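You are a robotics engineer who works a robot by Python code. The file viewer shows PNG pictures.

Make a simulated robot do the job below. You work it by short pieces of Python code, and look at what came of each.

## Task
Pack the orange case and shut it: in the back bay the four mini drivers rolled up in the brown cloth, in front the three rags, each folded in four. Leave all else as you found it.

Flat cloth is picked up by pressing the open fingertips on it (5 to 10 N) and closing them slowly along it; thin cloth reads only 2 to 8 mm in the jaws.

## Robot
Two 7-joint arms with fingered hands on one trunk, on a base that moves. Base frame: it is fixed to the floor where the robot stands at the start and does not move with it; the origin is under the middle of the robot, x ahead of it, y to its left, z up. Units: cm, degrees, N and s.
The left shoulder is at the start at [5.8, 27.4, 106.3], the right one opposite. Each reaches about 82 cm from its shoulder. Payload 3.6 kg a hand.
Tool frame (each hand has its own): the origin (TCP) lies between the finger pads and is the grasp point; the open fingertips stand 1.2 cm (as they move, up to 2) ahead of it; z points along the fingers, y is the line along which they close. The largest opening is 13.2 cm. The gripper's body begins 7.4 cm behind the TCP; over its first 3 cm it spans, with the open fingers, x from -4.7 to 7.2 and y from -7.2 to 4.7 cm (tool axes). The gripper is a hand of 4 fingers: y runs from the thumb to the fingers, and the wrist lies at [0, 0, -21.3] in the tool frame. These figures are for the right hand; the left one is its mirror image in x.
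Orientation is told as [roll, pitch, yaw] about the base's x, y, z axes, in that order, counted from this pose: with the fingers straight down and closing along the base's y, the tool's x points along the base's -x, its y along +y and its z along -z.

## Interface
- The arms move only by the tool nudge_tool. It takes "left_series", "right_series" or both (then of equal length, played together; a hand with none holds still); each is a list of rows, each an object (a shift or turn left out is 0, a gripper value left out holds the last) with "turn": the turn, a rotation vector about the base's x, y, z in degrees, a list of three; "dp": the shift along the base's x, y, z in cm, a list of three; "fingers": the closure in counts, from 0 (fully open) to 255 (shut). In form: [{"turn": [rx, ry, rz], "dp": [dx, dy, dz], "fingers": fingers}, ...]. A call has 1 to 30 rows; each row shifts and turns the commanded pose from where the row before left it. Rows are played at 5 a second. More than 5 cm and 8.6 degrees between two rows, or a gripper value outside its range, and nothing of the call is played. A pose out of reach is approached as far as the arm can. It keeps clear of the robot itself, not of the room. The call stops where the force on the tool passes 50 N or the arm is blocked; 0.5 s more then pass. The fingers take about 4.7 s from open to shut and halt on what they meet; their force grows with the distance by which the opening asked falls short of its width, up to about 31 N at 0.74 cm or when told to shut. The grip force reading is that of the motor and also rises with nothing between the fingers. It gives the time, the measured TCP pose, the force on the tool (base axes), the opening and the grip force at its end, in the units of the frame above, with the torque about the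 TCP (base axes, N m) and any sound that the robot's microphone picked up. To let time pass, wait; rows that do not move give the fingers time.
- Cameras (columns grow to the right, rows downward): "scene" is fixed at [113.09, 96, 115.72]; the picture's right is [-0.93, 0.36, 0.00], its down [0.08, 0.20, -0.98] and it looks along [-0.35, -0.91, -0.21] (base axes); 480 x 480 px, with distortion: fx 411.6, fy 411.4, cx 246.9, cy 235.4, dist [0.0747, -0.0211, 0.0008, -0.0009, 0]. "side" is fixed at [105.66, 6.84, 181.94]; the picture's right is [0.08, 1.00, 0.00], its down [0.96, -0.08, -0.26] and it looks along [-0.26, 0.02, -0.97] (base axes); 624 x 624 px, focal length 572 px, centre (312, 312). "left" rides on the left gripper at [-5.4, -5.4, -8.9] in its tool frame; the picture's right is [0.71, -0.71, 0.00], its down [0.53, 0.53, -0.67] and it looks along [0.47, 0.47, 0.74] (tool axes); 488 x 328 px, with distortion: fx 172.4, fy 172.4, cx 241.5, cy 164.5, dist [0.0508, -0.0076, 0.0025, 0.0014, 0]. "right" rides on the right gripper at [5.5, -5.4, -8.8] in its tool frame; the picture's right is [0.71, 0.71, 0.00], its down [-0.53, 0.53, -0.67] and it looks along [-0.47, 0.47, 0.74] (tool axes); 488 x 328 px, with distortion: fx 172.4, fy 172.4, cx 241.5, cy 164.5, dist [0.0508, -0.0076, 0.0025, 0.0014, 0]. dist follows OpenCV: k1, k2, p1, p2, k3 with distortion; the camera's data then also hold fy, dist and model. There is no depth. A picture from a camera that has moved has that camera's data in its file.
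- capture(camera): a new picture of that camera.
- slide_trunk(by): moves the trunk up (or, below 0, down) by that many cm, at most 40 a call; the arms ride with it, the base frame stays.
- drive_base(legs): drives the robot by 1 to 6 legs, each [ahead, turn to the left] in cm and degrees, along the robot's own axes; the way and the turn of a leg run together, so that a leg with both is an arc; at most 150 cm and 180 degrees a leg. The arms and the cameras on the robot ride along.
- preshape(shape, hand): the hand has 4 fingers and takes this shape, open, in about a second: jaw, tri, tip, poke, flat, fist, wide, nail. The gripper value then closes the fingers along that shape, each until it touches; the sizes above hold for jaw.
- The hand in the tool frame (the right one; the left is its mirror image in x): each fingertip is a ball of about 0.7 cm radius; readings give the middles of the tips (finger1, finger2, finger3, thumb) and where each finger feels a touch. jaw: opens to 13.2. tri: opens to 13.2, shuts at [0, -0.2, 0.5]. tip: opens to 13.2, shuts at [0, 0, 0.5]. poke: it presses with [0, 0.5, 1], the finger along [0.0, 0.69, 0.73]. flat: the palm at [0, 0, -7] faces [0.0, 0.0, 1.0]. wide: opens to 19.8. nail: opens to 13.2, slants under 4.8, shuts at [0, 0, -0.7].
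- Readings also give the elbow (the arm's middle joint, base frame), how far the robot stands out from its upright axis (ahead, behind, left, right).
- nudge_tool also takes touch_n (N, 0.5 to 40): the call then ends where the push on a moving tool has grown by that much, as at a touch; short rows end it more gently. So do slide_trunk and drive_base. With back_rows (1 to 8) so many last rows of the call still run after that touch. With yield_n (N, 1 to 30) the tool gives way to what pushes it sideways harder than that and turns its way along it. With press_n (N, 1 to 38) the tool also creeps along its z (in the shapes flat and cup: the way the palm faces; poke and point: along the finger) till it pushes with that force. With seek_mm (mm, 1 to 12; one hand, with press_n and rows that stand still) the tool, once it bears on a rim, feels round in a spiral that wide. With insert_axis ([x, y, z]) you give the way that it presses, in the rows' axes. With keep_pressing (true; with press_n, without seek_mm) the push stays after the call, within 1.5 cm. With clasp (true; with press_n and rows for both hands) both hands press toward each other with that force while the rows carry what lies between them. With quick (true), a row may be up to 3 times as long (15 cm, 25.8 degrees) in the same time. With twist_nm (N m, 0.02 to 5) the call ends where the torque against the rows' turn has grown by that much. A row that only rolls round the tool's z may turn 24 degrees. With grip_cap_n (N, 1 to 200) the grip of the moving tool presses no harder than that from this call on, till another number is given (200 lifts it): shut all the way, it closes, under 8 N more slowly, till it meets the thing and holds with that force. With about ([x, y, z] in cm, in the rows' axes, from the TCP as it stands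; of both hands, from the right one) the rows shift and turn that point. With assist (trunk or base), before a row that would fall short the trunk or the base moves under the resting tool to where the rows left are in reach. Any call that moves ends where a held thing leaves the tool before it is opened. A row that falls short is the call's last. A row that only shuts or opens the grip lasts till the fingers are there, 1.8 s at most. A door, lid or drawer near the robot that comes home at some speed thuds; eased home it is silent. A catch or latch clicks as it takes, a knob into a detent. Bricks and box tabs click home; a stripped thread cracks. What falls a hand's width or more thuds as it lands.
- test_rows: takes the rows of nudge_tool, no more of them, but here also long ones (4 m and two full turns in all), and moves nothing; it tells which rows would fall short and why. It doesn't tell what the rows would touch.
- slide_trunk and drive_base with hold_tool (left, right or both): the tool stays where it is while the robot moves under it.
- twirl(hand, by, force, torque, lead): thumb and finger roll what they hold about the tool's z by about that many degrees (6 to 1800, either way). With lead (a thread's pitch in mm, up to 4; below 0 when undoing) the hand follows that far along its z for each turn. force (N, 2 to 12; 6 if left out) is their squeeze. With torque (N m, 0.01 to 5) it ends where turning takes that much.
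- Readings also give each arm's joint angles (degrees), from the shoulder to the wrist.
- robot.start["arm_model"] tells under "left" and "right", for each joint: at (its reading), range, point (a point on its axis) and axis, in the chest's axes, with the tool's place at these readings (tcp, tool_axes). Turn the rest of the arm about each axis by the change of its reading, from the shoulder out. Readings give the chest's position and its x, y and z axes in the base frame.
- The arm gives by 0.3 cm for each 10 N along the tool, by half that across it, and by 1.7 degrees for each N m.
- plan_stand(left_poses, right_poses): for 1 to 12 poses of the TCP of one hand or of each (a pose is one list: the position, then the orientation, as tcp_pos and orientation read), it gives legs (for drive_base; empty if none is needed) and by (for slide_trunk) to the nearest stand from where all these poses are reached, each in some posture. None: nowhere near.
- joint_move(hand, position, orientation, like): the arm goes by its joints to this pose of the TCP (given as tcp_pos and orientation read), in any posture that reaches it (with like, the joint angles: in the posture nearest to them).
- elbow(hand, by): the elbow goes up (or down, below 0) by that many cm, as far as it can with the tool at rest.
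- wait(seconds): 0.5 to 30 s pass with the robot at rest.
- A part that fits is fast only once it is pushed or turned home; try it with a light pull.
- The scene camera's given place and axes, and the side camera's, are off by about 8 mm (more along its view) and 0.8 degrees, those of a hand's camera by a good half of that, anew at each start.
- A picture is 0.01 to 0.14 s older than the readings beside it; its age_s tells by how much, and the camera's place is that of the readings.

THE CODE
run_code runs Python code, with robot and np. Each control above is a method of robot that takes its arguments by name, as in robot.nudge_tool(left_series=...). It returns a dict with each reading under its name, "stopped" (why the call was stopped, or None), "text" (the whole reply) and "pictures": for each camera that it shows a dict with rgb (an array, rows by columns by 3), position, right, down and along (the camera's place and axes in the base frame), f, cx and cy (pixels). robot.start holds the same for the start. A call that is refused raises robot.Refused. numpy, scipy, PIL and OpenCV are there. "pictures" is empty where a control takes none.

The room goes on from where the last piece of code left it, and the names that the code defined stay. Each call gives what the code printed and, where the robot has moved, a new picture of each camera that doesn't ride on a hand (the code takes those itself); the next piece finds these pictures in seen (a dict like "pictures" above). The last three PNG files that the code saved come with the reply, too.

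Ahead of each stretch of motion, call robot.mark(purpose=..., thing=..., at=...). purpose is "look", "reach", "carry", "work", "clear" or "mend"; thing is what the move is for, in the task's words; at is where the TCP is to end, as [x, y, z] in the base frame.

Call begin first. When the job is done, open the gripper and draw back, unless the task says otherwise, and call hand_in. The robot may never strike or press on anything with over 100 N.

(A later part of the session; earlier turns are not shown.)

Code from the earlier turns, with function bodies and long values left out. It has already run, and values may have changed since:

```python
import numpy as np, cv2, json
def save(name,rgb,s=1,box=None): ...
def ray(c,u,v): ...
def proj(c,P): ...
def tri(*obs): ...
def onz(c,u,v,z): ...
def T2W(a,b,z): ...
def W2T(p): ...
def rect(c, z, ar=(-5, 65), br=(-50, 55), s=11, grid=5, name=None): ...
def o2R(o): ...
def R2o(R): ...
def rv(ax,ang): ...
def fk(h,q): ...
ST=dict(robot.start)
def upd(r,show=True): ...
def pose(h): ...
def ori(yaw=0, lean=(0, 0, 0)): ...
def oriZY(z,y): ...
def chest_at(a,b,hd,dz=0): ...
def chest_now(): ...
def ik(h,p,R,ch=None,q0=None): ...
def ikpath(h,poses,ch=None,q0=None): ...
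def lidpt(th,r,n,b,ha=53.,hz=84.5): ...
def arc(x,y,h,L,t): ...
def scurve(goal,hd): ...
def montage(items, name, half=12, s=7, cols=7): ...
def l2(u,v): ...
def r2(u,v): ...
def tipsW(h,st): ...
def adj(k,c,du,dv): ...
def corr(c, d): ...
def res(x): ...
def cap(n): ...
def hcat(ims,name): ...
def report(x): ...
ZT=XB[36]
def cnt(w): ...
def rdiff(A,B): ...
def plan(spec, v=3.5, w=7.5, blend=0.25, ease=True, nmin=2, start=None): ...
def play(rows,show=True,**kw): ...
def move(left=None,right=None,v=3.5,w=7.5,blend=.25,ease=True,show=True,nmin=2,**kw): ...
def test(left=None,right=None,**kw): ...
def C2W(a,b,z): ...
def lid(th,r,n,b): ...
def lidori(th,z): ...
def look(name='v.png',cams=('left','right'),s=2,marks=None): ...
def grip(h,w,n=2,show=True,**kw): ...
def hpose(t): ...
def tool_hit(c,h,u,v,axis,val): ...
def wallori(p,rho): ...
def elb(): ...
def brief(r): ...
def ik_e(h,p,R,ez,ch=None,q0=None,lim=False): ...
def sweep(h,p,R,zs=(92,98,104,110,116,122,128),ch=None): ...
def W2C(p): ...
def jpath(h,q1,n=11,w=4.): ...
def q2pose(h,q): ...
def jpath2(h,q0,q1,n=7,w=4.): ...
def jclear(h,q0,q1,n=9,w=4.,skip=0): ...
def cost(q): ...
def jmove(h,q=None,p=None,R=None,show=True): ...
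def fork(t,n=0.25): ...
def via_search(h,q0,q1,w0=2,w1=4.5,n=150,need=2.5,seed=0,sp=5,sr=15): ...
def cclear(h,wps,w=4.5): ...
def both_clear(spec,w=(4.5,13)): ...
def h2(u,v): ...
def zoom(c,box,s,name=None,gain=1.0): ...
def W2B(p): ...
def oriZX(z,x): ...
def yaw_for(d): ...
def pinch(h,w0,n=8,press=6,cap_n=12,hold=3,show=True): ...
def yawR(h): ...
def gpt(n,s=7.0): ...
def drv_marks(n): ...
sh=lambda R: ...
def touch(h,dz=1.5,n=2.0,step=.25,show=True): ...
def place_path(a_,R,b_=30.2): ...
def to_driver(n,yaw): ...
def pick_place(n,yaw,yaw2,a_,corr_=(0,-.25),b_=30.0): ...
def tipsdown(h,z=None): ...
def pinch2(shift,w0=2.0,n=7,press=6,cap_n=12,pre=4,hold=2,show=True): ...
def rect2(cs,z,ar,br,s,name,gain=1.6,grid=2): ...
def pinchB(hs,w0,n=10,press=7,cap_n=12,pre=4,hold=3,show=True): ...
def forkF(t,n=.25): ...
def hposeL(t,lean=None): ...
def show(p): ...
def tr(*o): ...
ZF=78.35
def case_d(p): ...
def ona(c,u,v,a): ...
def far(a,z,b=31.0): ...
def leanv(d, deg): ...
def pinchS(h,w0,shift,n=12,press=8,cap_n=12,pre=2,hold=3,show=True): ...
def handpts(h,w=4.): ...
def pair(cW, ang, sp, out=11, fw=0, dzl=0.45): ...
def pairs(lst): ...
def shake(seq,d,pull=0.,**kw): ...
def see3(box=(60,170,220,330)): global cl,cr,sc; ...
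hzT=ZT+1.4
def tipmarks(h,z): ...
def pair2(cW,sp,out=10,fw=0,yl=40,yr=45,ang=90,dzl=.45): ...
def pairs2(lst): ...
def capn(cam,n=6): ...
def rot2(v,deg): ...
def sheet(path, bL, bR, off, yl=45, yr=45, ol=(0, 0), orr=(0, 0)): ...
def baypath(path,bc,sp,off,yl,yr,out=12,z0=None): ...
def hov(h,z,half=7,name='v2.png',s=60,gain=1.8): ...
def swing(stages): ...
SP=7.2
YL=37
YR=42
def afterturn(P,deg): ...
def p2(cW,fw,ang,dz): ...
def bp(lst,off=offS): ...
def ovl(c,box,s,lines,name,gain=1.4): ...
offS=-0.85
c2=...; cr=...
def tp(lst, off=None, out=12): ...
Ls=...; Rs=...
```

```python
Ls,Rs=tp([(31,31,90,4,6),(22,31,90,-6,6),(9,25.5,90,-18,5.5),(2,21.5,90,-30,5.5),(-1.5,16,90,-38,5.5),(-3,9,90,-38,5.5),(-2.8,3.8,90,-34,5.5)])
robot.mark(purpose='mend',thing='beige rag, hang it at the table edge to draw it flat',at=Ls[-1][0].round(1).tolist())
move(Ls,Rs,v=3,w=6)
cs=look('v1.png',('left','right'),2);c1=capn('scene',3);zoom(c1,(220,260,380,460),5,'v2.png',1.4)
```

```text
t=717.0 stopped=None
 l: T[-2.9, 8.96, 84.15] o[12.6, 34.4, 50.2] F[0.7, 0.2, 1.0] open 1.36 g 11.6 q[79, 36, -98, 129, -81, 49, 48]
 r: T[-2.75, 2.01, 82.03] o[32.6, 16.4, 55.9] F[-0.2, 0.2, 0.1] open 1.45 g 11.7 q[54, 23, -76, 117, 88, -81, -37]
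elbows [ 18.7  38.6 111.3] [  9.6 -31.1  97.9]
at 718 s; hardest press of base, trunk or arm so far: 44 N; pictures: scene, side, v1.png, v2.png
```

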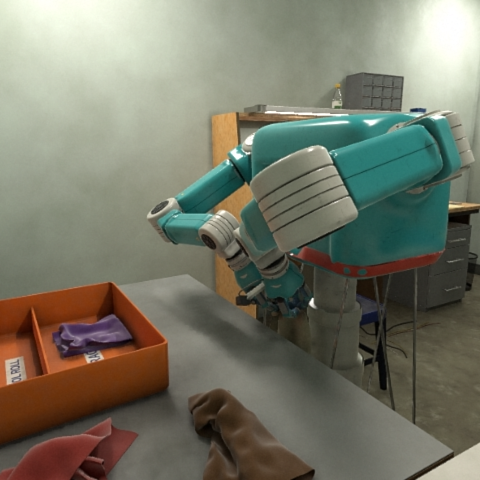

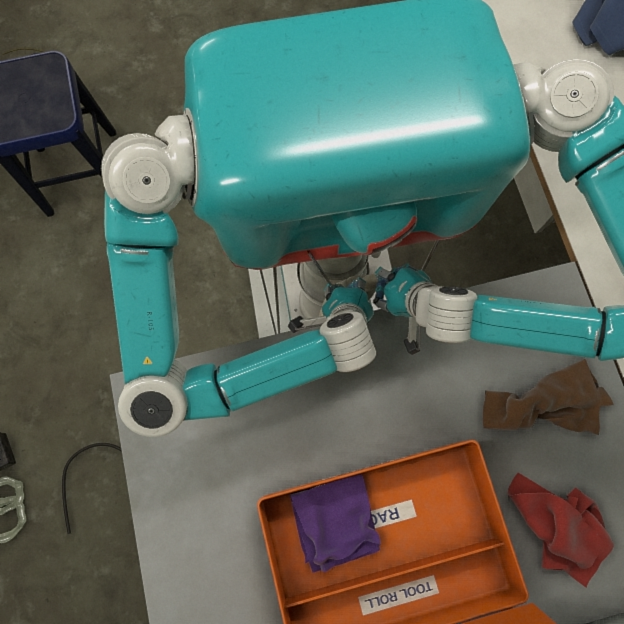

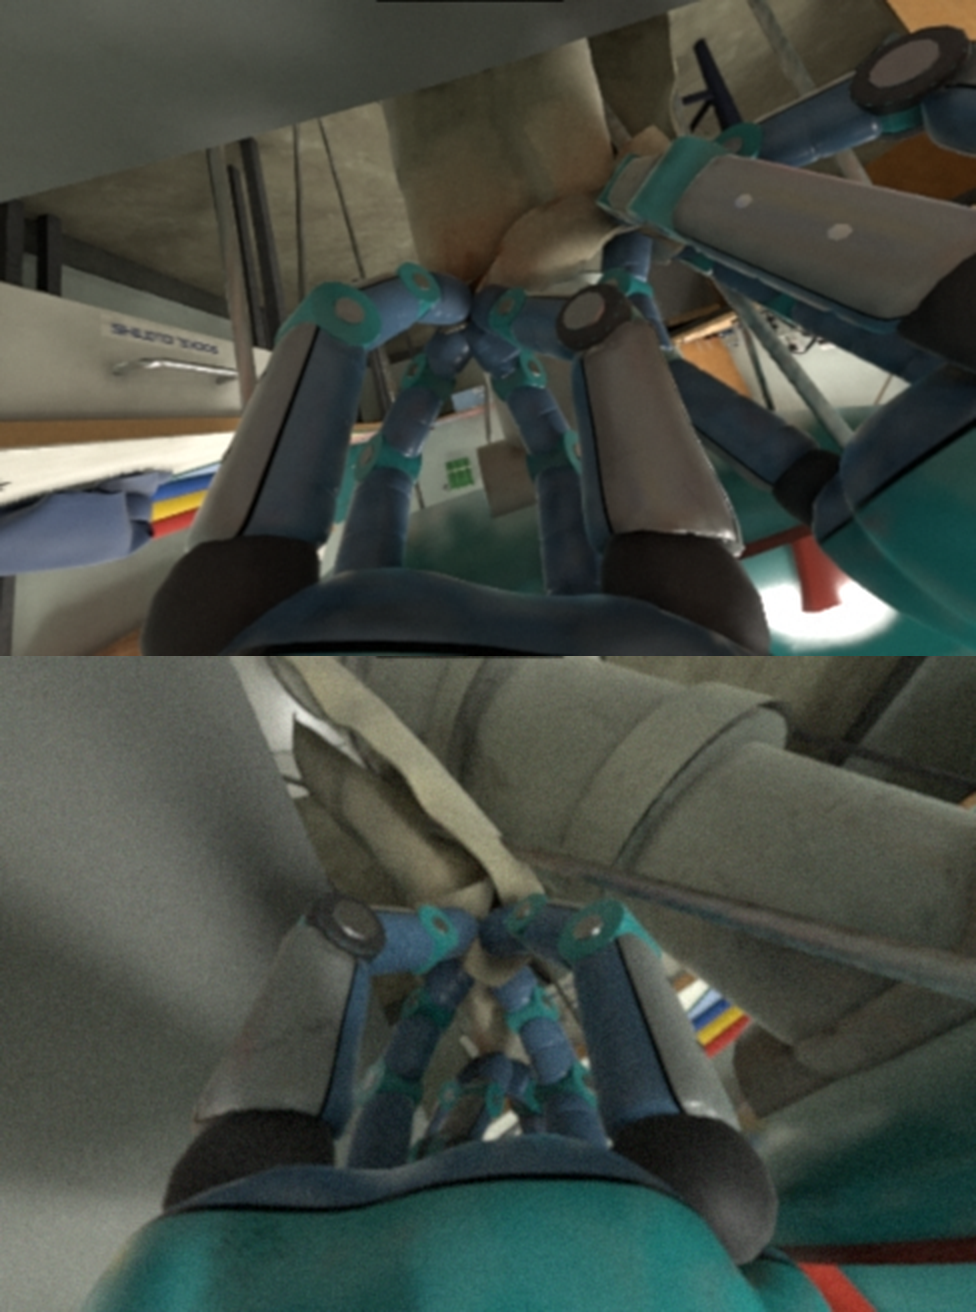

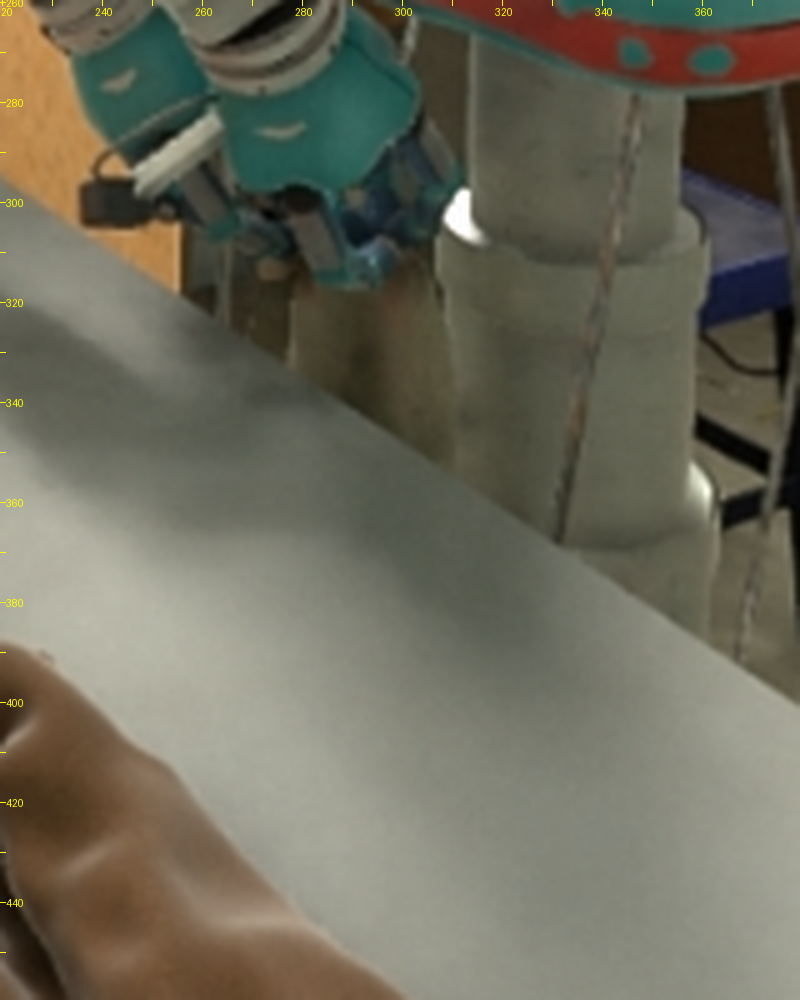

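```python
Ls,Rs=tp([(2,3,55,-28,5.5),(8,2.4,25,-20,5.5),(15,2.8,20,-12,5.5),(20,4.8,35,-4,5.5),(21.7,6.5,55,0,5.5)])
r=test(Ls,Rs,v=1.7,w=5);both_clear({'left':Ls,'right':Rs},(1.5,1.9))
if 'every row is in reach' in r['text']:
    robot.mark(purpose='work',thing='beige rag, draw the strip flat onto the table',at=Ls[-1][0].round(1).tolist())
    move(Ls,Rs,v=1.7,w=5)
    cr=capn('right',3);cl=capn('left',3);c1=capn('scene',3);c2=capn('side',3)
    rect2([c2],ZT+.4,(-4,26),(-8,20),30,'v1.png',1.3);rect2([cr],ZT+.4,(-4,26),(-8,20),30,'v2.png',1.5);zoom(c1,(130,260,330,400),5,'v3.png',1.3)
```

```text
18 rows: every row is in reach
left fingertips at the last pose, as now bent (base frame): [[100.4, 27.6, 86.2], [99.1, 27.3, 86.3], [99.3, 26.6, 86.7], [100.2, 26.3, 86.6]]
right fingertips at the last pose, as now bent (base frame): [[99.1, 19.2, 84.4], [98.9, 20.5, 84.6], [100.3, 20.7, 84.6], [100.5, 19.3, 84.3]]
min hands, caseL, caseR, tableL, tableR [1.3 2.4 2.8 2.8 1.5]
t=722.0 stopped=None
 l: T[22.31, 8.97, 86.72] o[-9.7, 7.0, 45.3] F[0.4, 0.5, 1.0] open 1.36 g 11.9 q[91, 42, -96, 110, -92, 56, 36]
 r: T[21.32, 2.01, 84.82] o[9.2, -8.1, 50.3] F[-0.1, 0.4, -0.2] open 1.45 g 12.4 q[70, 26, -70, 100, 74, -79, -51]
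elbows [ 18.7  39.8 118.9] [ 13.9 -30.5 105.9]
at 722 s; hardest press of base, trunk or arm so far: 44 N; pictures: scene, side, v1.png, v2.png, v3.png
```

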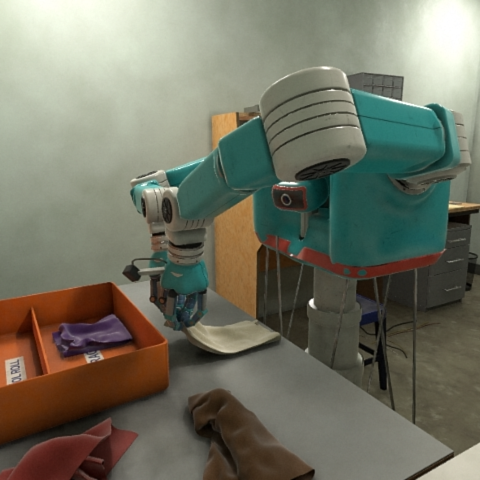

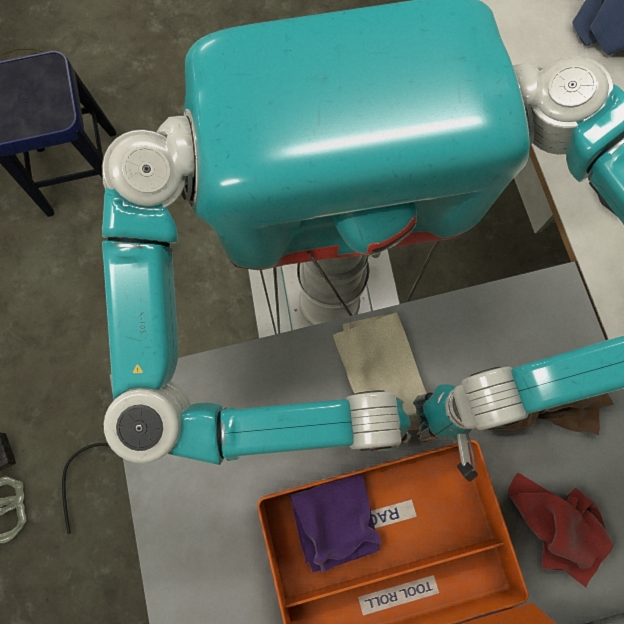

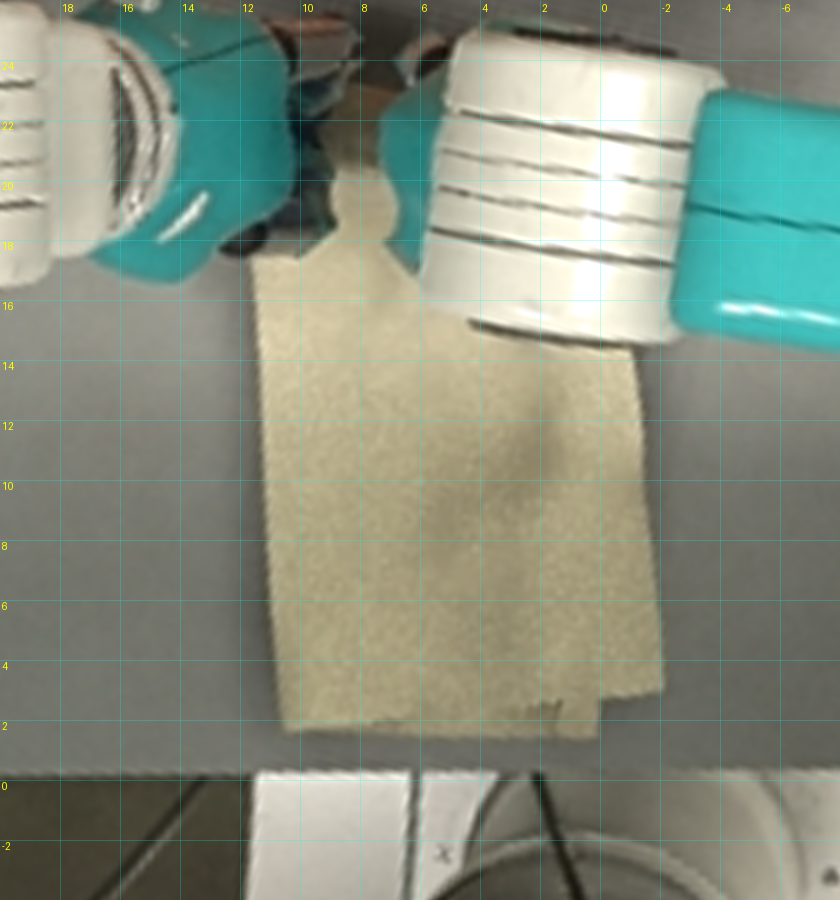

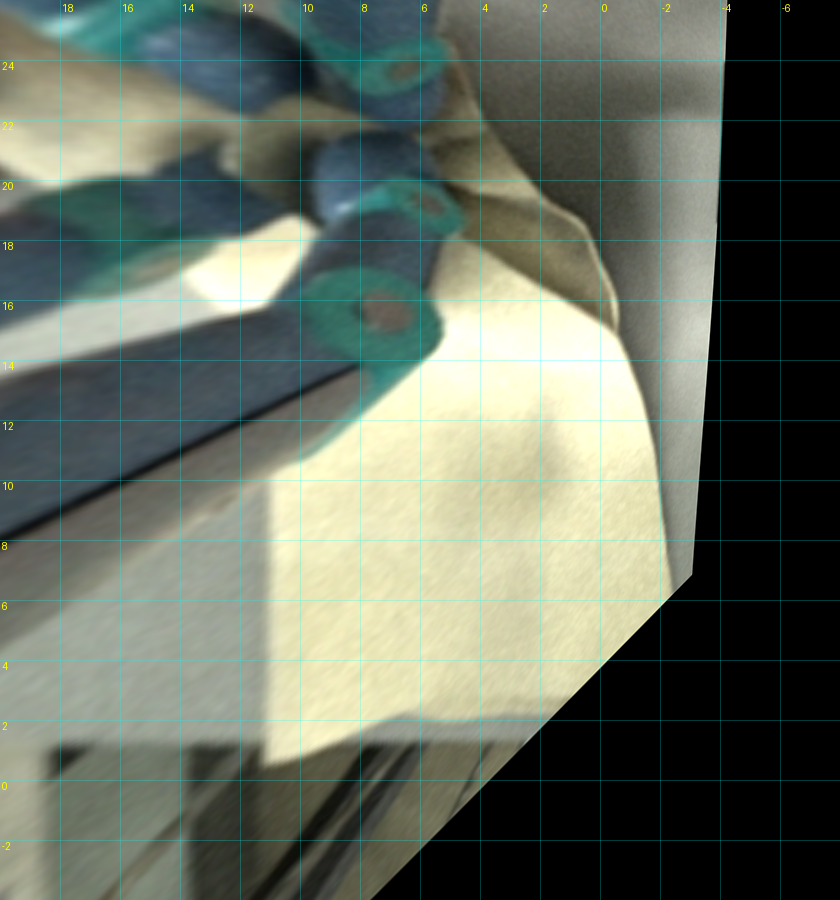

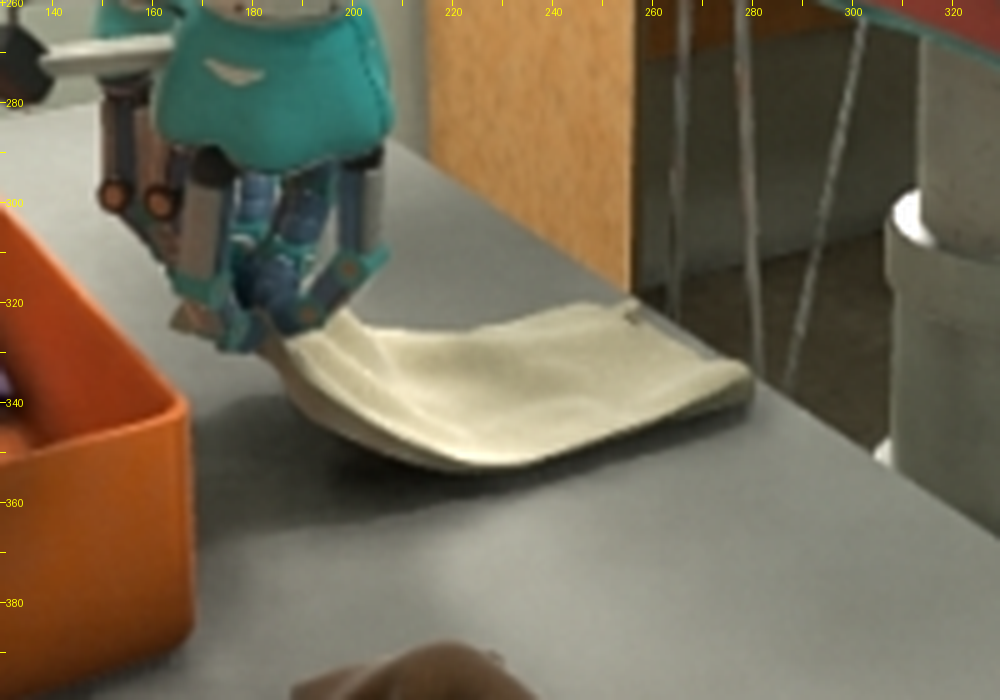

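```python
c2=capn('side',8);c1=capn('scene',8)
zoom(c2,(325,305,410,355),12,'v1.png',1.5);zoom(c1,(230,310,290,350),14,'v2.png',1.3)
```

```text
at 722 s; hardest press of base, trunk or arm so far: 44 N; pictures: v1.png, v2.png
```

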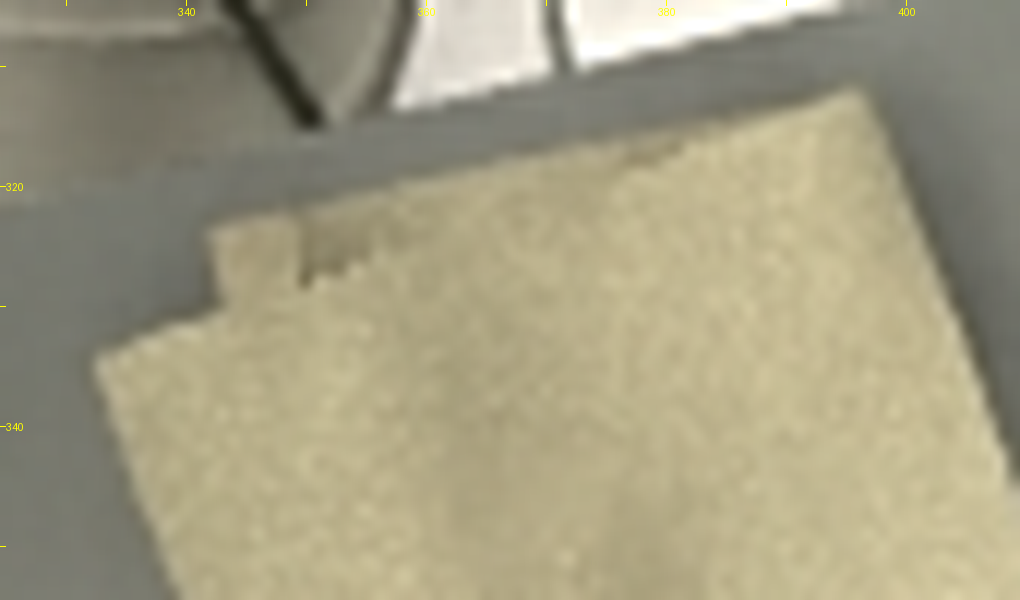

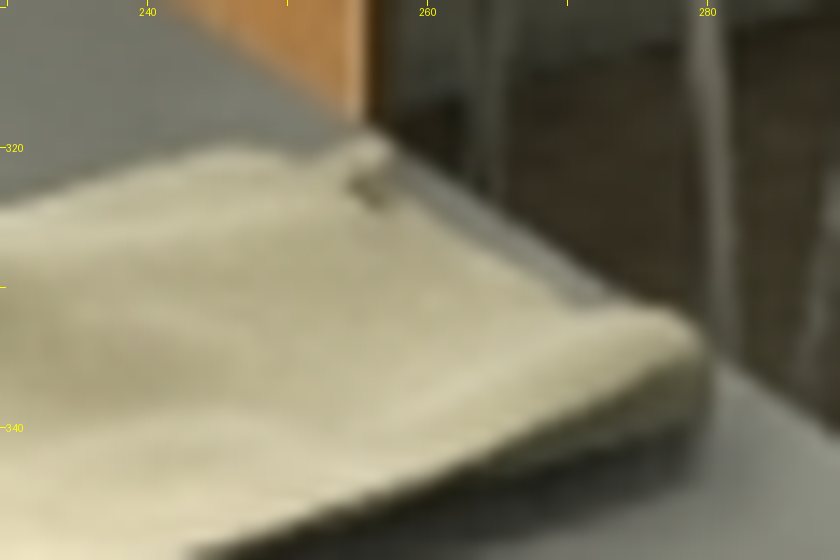

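```python
L1,R1=tp([(22.8,9.9,65,2,5.5),(27.5,10.9,50,4,5.6)])
L2,R2=bp([(5.5,10,20,6,8.3),(11,8.6,15,10,8.2),(14.5,7.8,20,16,8.2)],offS)
Ls,Rs=L1+L2,R1+R2
r=test(Ls,Rs,v=1.6,w=5);both_clear({'left':Ls,'right':Rs},(1.5,1.9))
if 'every row is in reach' in r['text']:
    robot.mark(purpose='carry',thing='beige rag, over the rim into the front bay',at=Ls[-1][0].round(1).tolist())
    move(Ls,Rs,v=1.6,w=5)
    cr=capn('right',3);cl=capn('left',3);c1=capn('scene',3);c2=capn('side',3)
    zoom(c2,(350,420,530,580),6,'v1.png',1.3);zoom(cr,(200,0,488,220),3.5,'v2.png',1.4);zoom(c1,(20,270,220,410),5,'v3.png',1.3)
```

```text
17 rows: every row is in reach
left fingertips at the last pose, as now bent (base frame): [[120.4, 31.1, 87.8], [119.1, 30.8, 87.6], [119.3, 30.0, 87.9], [120.1, 29.8, 88.1]]
right fingertips at the last pose, as now bent (base frame): [[118.7, 22.5, 86.4], [118.4, 23.8, 86.7], [119.8, 24.0, 87.1], [120.0, 22.6, 86.8]]
min hands, caseL, caseR, tableL, tableR [1.4 2.8 1.3 8.2 6.3]
t=725.6 stopped=None
 l: T[42.53, 9.23, 87.97] o[-19.0, -5.0, 47.8] F[0.1, 0.5, 1.1] open 1.36 g 12.3 q[89, 33, -93, 72, -90, 53, 10]
 r: T[41.01, 2.18, 87.05] o[-2.3, -19.8, 52.6] F[0.1, 0.8, -0.5] open 1.45 g 12.0 q[79, 15, -68, 59, 70, -68, -78]
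elbows [ 19.7  35.3 116.9] [ 15.7 -23.5 109.4]
at 726 s; hardest press of base, trunk or arm so far: 44 N; pictures: scene, side, v1.png, v2.png, v3.png
```

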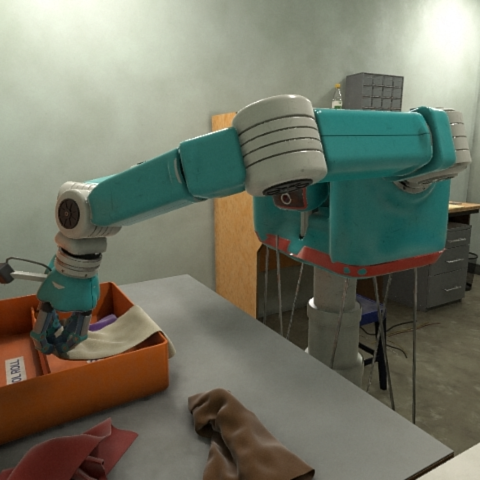

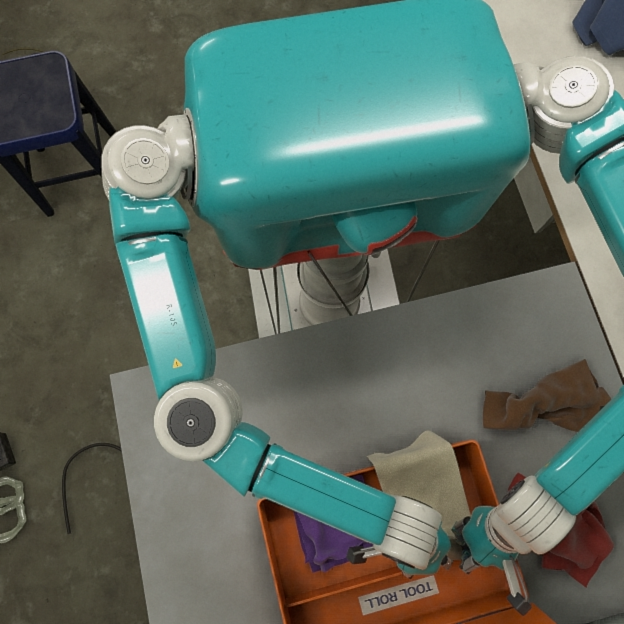

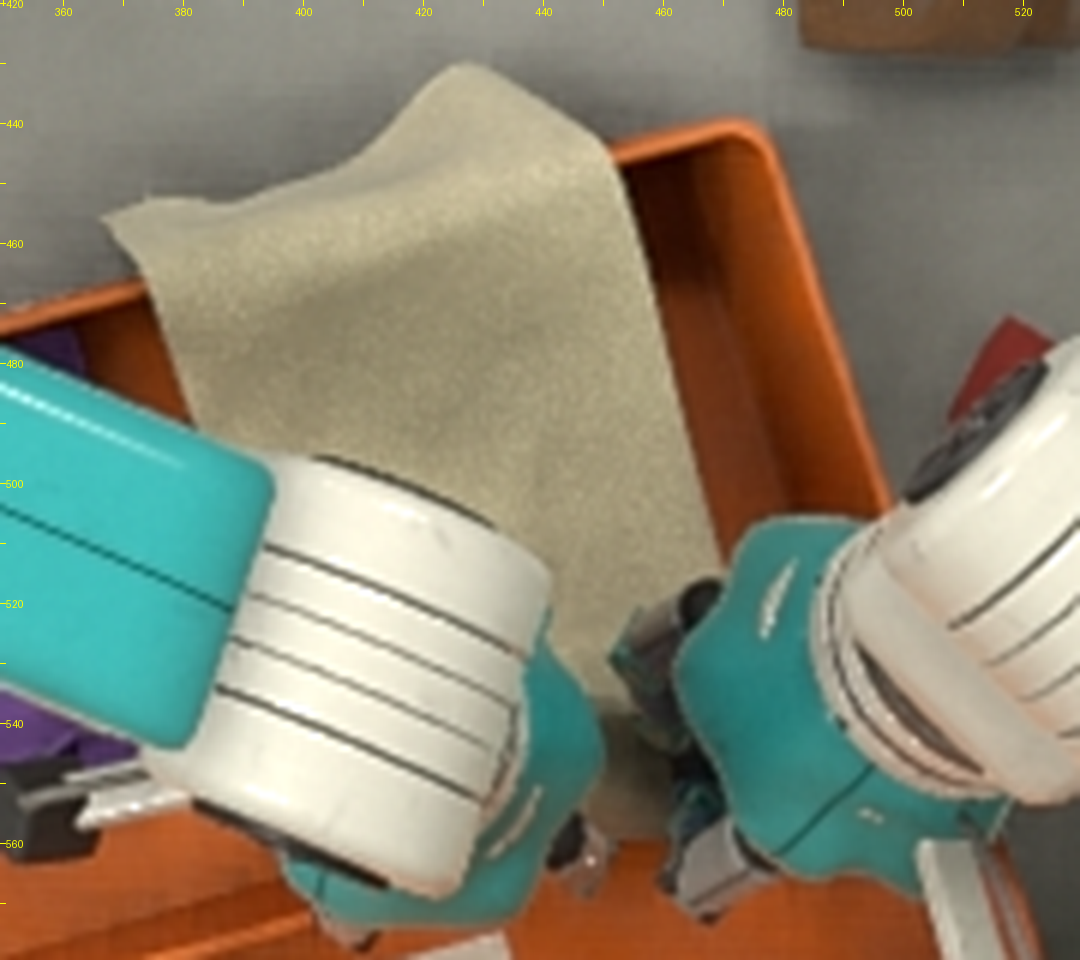

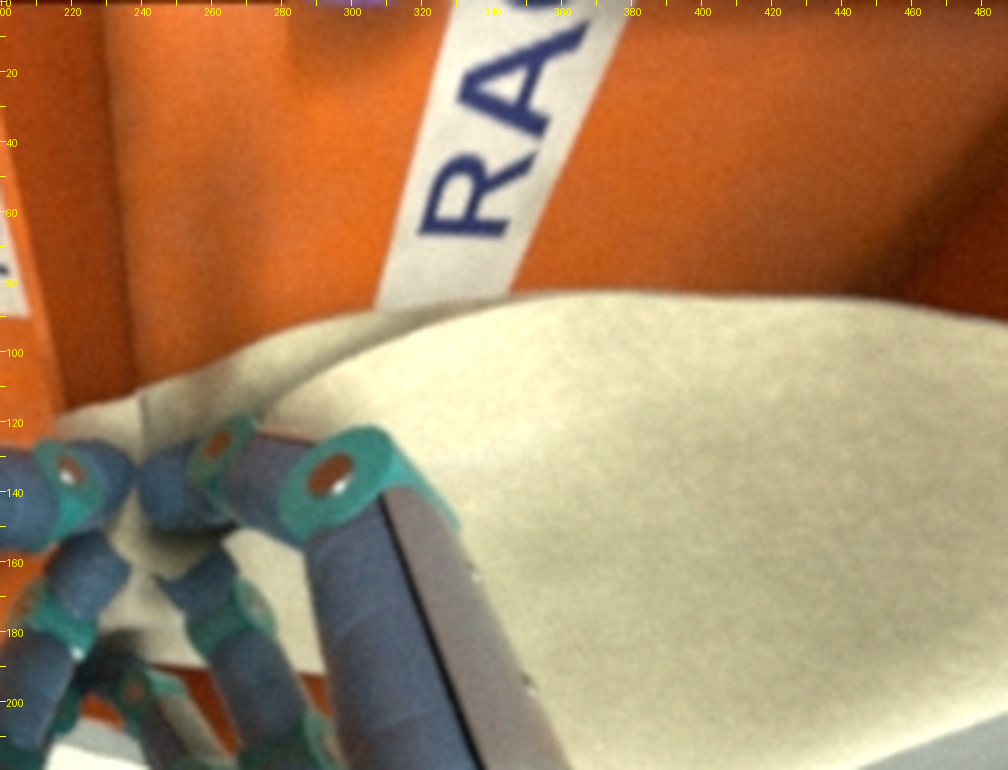

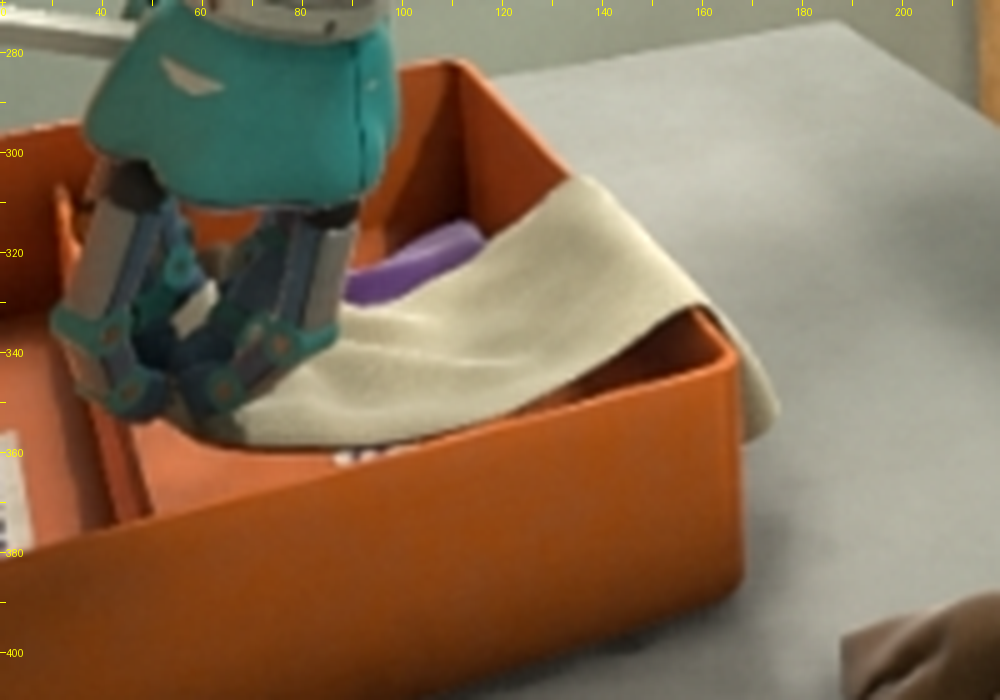

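```python
Ls,Rs=bp([(16.3,7.6,25,22,8.2),(17.8,7.5,30,27,8.2)],offS)
r=test(Ls,Rs,v=.5,w=3);both_clear({'left':Ls,'right':Rs},(1.5,1.9))
def bayviews():
    global cr,cl,c1,c2
    cr=capn('right',3);cl=capn('left',3);c1=capn('scene',3);c2=capn('side',3)
    zoom(c2,(350,420,530,580),6,'v1.png',1.3);zoom(cr,(200,0,488,220),3.5,'v2.png',1.4);zoom(c1,(20,270,220,410),5,'v3.png',1.3)
if 'every row is in reach' in r['text']:
    move(Ls,Rs,v=.5,w=3);bayviews()
```

```text
9 rows: every row is in reach
left fingertips at the last pose, as now bent (base frame): [[123.5, 31.7, 87.9], [122.4, 31.3, 87.4], [122.5, 30.6, 87.8], [123.3, 30.3, 88.1]]
right fingertips at the last pose, as now bent (base frame): [[122.2, 23.2, 85.9], [121.9, 24.5, 86.1], [123.1, 24.6, 86.8], [123.4, 23.2, 86.5]]
min hands, caseL, caseR, tableL, tableR [1.5 2.7 1.1 8.3 6.8]
t=728.7 stopped=None
 l: T[45.74, 9.32, 87.96] o[-26.8, -13.5, 50.7] F[0.5, 0.4, 1.2] open 1.36 g 11.8 q[90, 33, -97, 73, -104, 46, 21]
 r: T[44.37, 2.27, 86.55] o[-10.6, -27.8, 54.6] F[0.2, 0.7, -0.4] open 1.45 g 11.9 q[78, 15, -71, 59, 60, -59, -74]
elbows [ 19.7  35.2 116.9] [ 15.5 -23.5 108.7]
at 729 s; hardest press of base, trunk or arm so far: 44 N; pictures: scene, side, v1.png, v2.png, v3.png
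```

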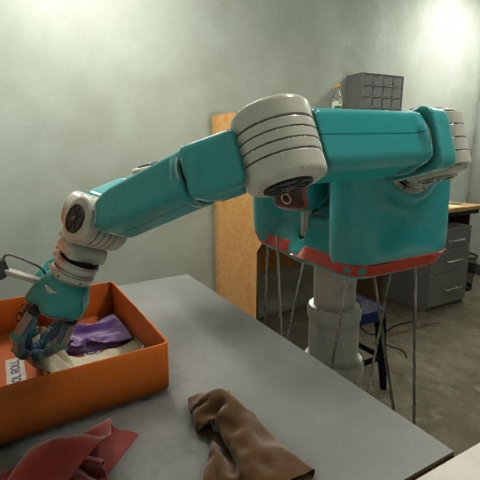

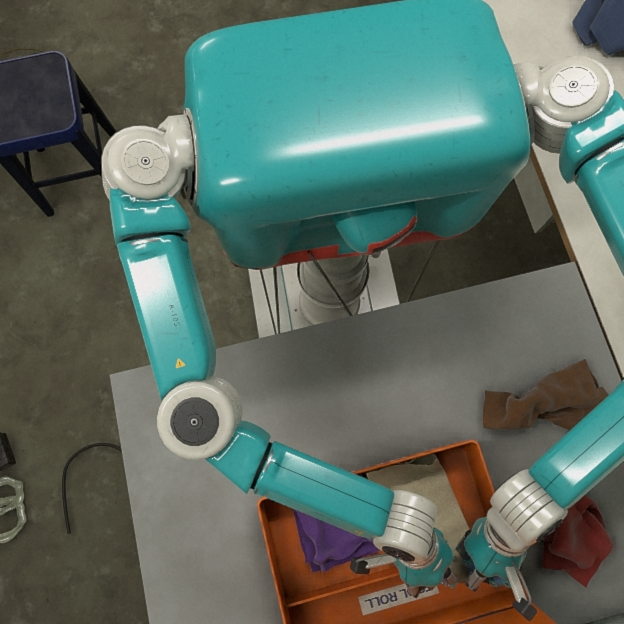

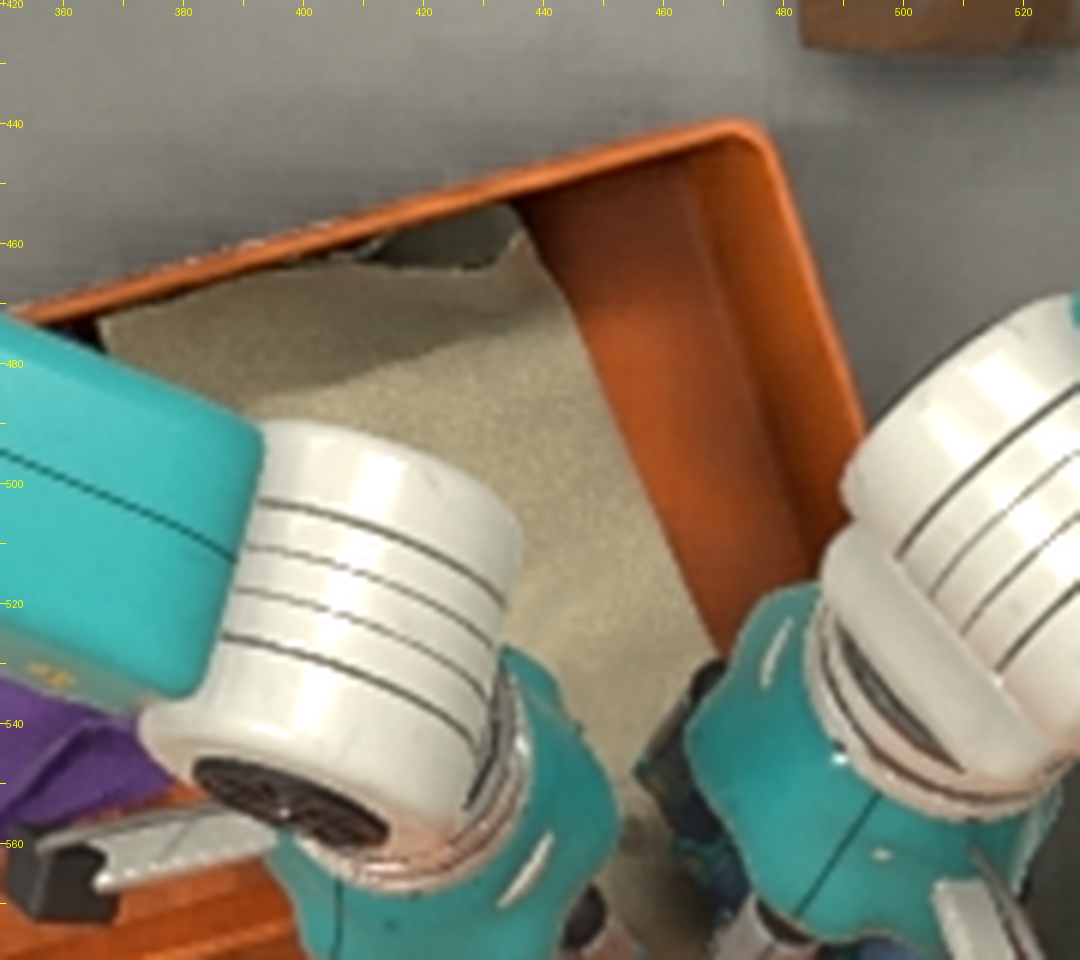

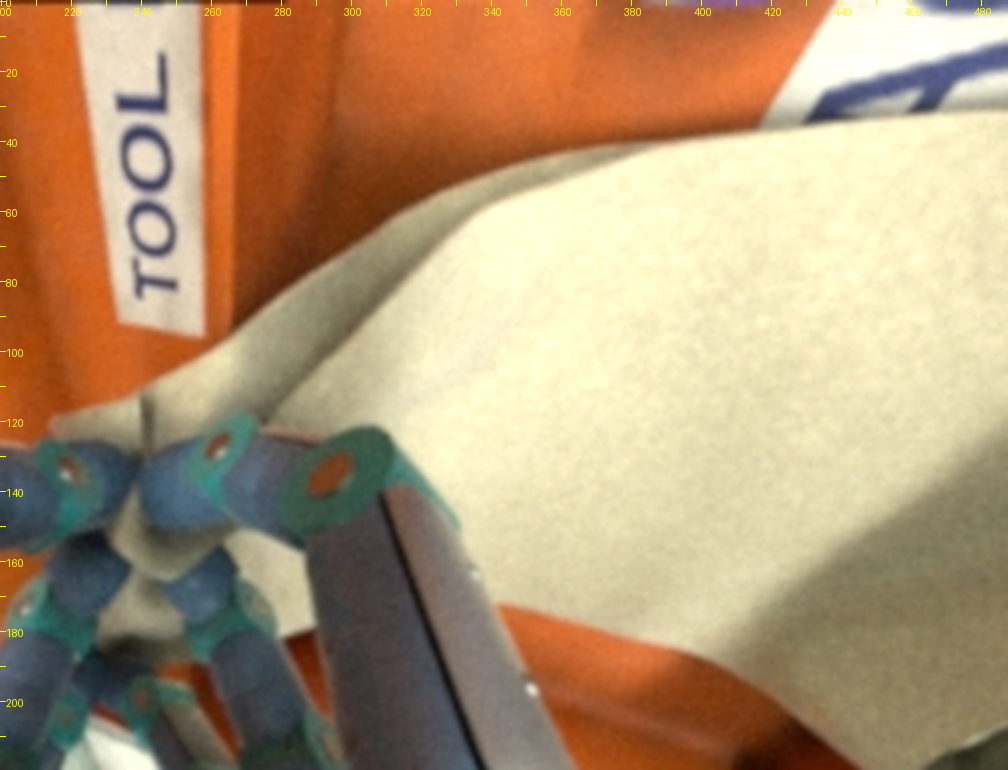

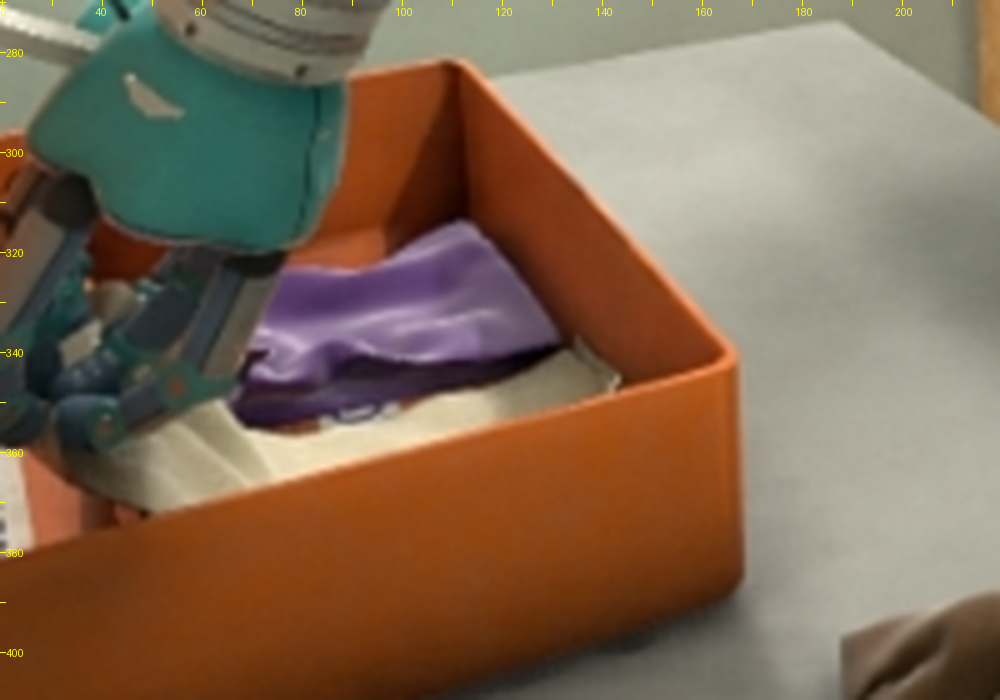

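```python
Ls,Rs=bp([(17.6,10.4,60,24,8.2),(14.5,9.2,85,14,8.0)],offS)
r=test(Ls,Rs,v=1.0,w=4);both_clear({'left':Ls,'right':Rs},(1.5,1.9))
if 'every row is in reach' in r['text']:
    robot.mark(purpose='work',thing='beige rag, second fold in the front bay',at=Ls[-1][0].round(1).tolist())
    move(Ls,Rs,v=1.0,w=4);bayviews()
    rect2([c2],ZF+.5,(26,44),(-8,16),40,'v1.png',1.5)
    rect2([cr],ZF+.5,(26,44),(-8,16),40,'v2.png',1.3)
```

```text
9 rows: every row is in reach
left fingertips at the last pose, as now bent (base frame): [[119.7, 30.7, 89.8], [118.5, 30.4, 89.6], [118.6, 29.7, 90.0], [119.5, 29.4, 90.0]]
right fingertips at the last pose, as now bent (base frame): [[119.5, 22.5, 87.3], [119.3, 23.8, 87.6], [120.6, 23.9, 87.9], [120.8, 22.5, 87.6]]
min hands, caseL, caseR, tableL, tableR [1.6 3.1 1.6 9.  7.3]
t=730.9 stopped=None
 l: T[41.78, 8.9, 89.99] o[-18.1, -3.5, 47.3] F[0.5, 0.6, 1.0] open 1.36 g 11.5 q[92, 34, -93, 73, -86, 56, 9]
 r: T[41.78, 2.04, 87.87] o[-0.6, -18.3, 52.3] F[0.0, 0.5, -0.3] open 1.45 g 12.1 q[80, 13, -66, 53, 73, -70, -83]
elbows [ 19.7  35.5 118.3] [ 15.8 -22.4 109.9]
at 731 s; hardest press of base, trunk or arm so far: 44 N; pictures: scene, side, v3.png, v1.png, v2.png
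```

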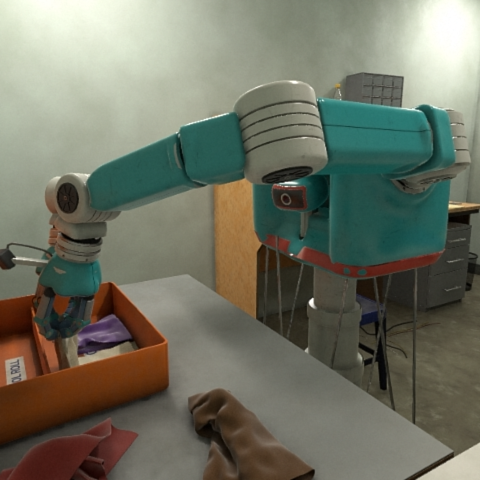

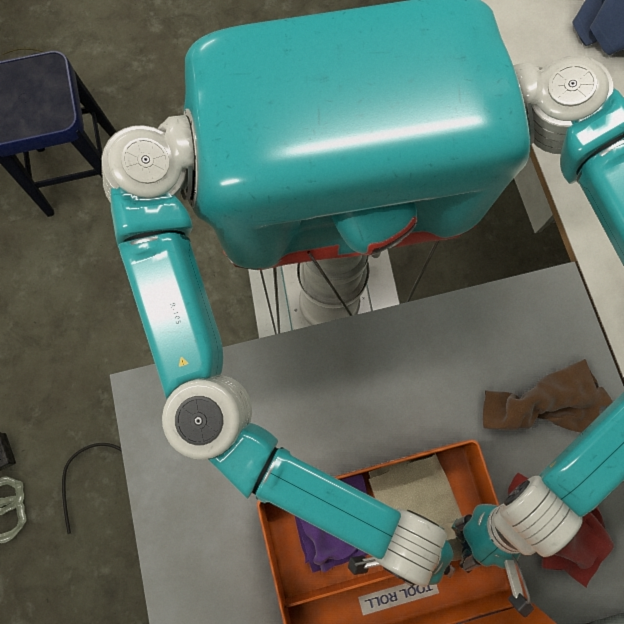

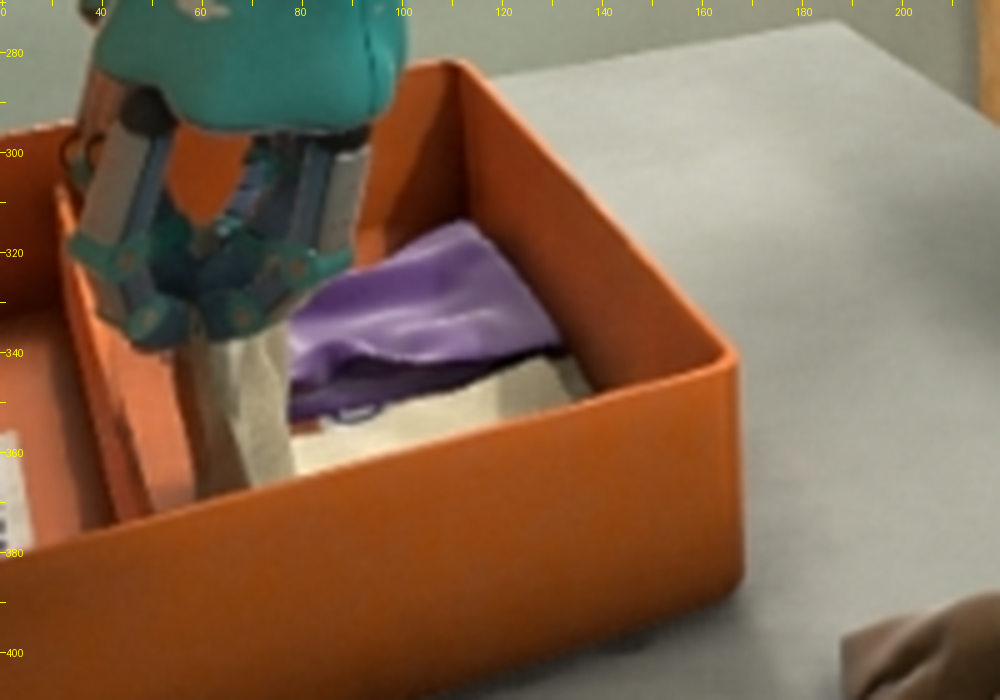

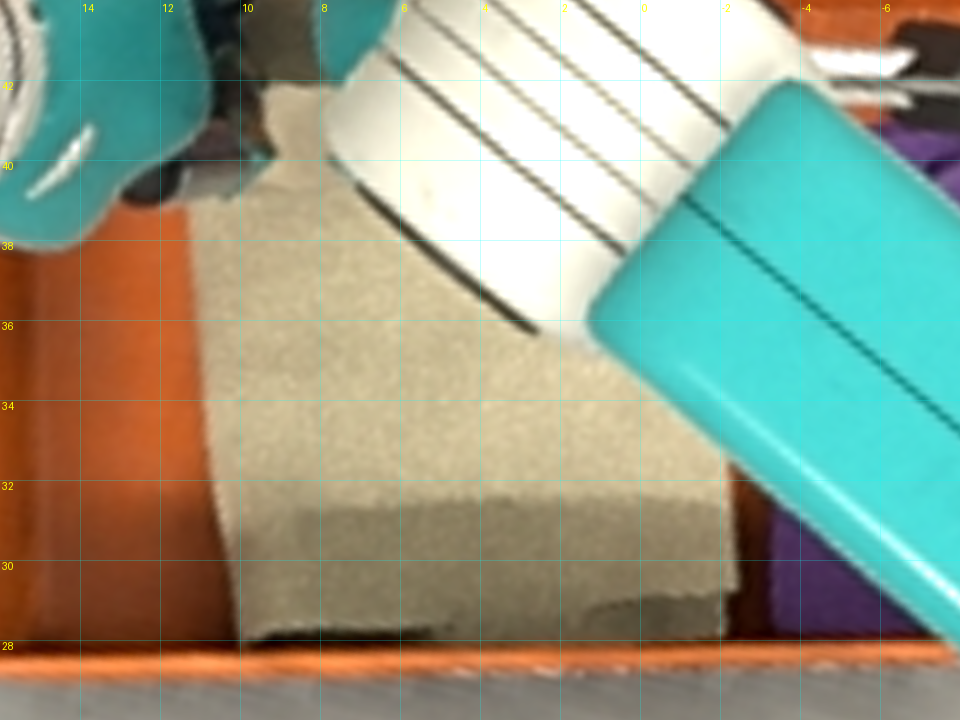

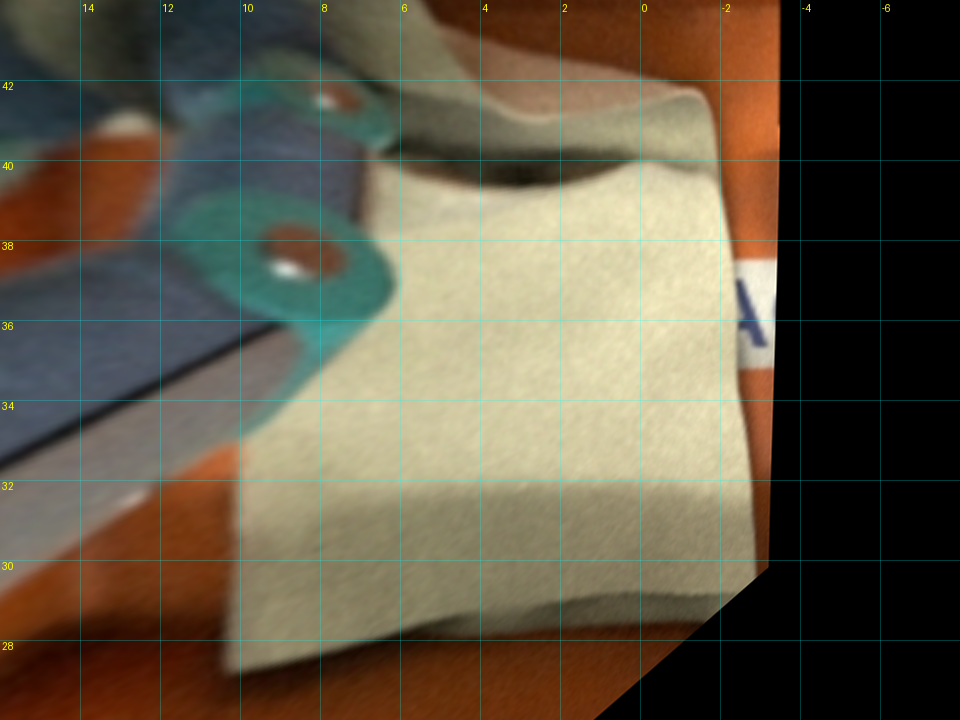

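```python
Ls,Rs=bp([(11,7.4,115,3,7.5),(7.5,4.8,150,-11,7.0),(5.4,2.8,170,-19,6.8),(4.5,1.5,180,-23,6.7)],offS)
r=test(Ls,Rs,v=1.3,w=5);both_clear({'left':Ls,'right':Rs},(1.5,1.5));both_clear({'left':Ls,'right':Rs},(3.4,3.4));ikpath('right',Rs)
```

```text
13 rows: right hand would fall short: row 11, 12 (row 11: the arm is stretched; short by 0.6 cm and 2.0 degrees; the last pose is in reach with the trunk moved by -5.0 cm; with assist the robot looks for a place from which the rows are in reach)
left fingertips at the last pose, as now bent (base frame): [[108.9, 27.5, 80.7], [107.8, 27.3, 81.3], [108.2, 26.6, 81.6], [108.9, 26.2, 81.2]]
right fingertips at the last pose, as now bent (base frame): [[110.7, 19.5, 80.9], [110.5, 20.8, 81.2], [111.8, 21.0, 80.6], [111.9, 19.6, 80.4]]
min hands, caseL, caseR, tableL, tableR [1.6 0.9 0.9 1.8 1.4]
min hands, caseL, caseR, tableL, tableR [1.3 0.7 0.5 1.4 1. ]
r [38.7  1.4 86.2] err 0.0 0.0 [ 79  12 -64  48  80 -77 -88] elbow [ 16. -22. 109.]
r [35.6  0.9 83.9] err 0.0 0.0 [ 79   5 -61  32  86 -86 -98] elbow [ 15. -18. 108.]
r [33.6  0.7 82.2] err 0.1 0.4 [  82   -4  -62   11   91  -90 -109] elbow [ 14. -13. 109.]
r [32.7  0.5 81. ] err 0.5 1.6 [  81   -4  -68   11   98  -91 -110] elbow [ 14. -13. 108.]
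at 731 s; hardest press of base, trunk or arm so far: 44 N; pictures: scene, side
```

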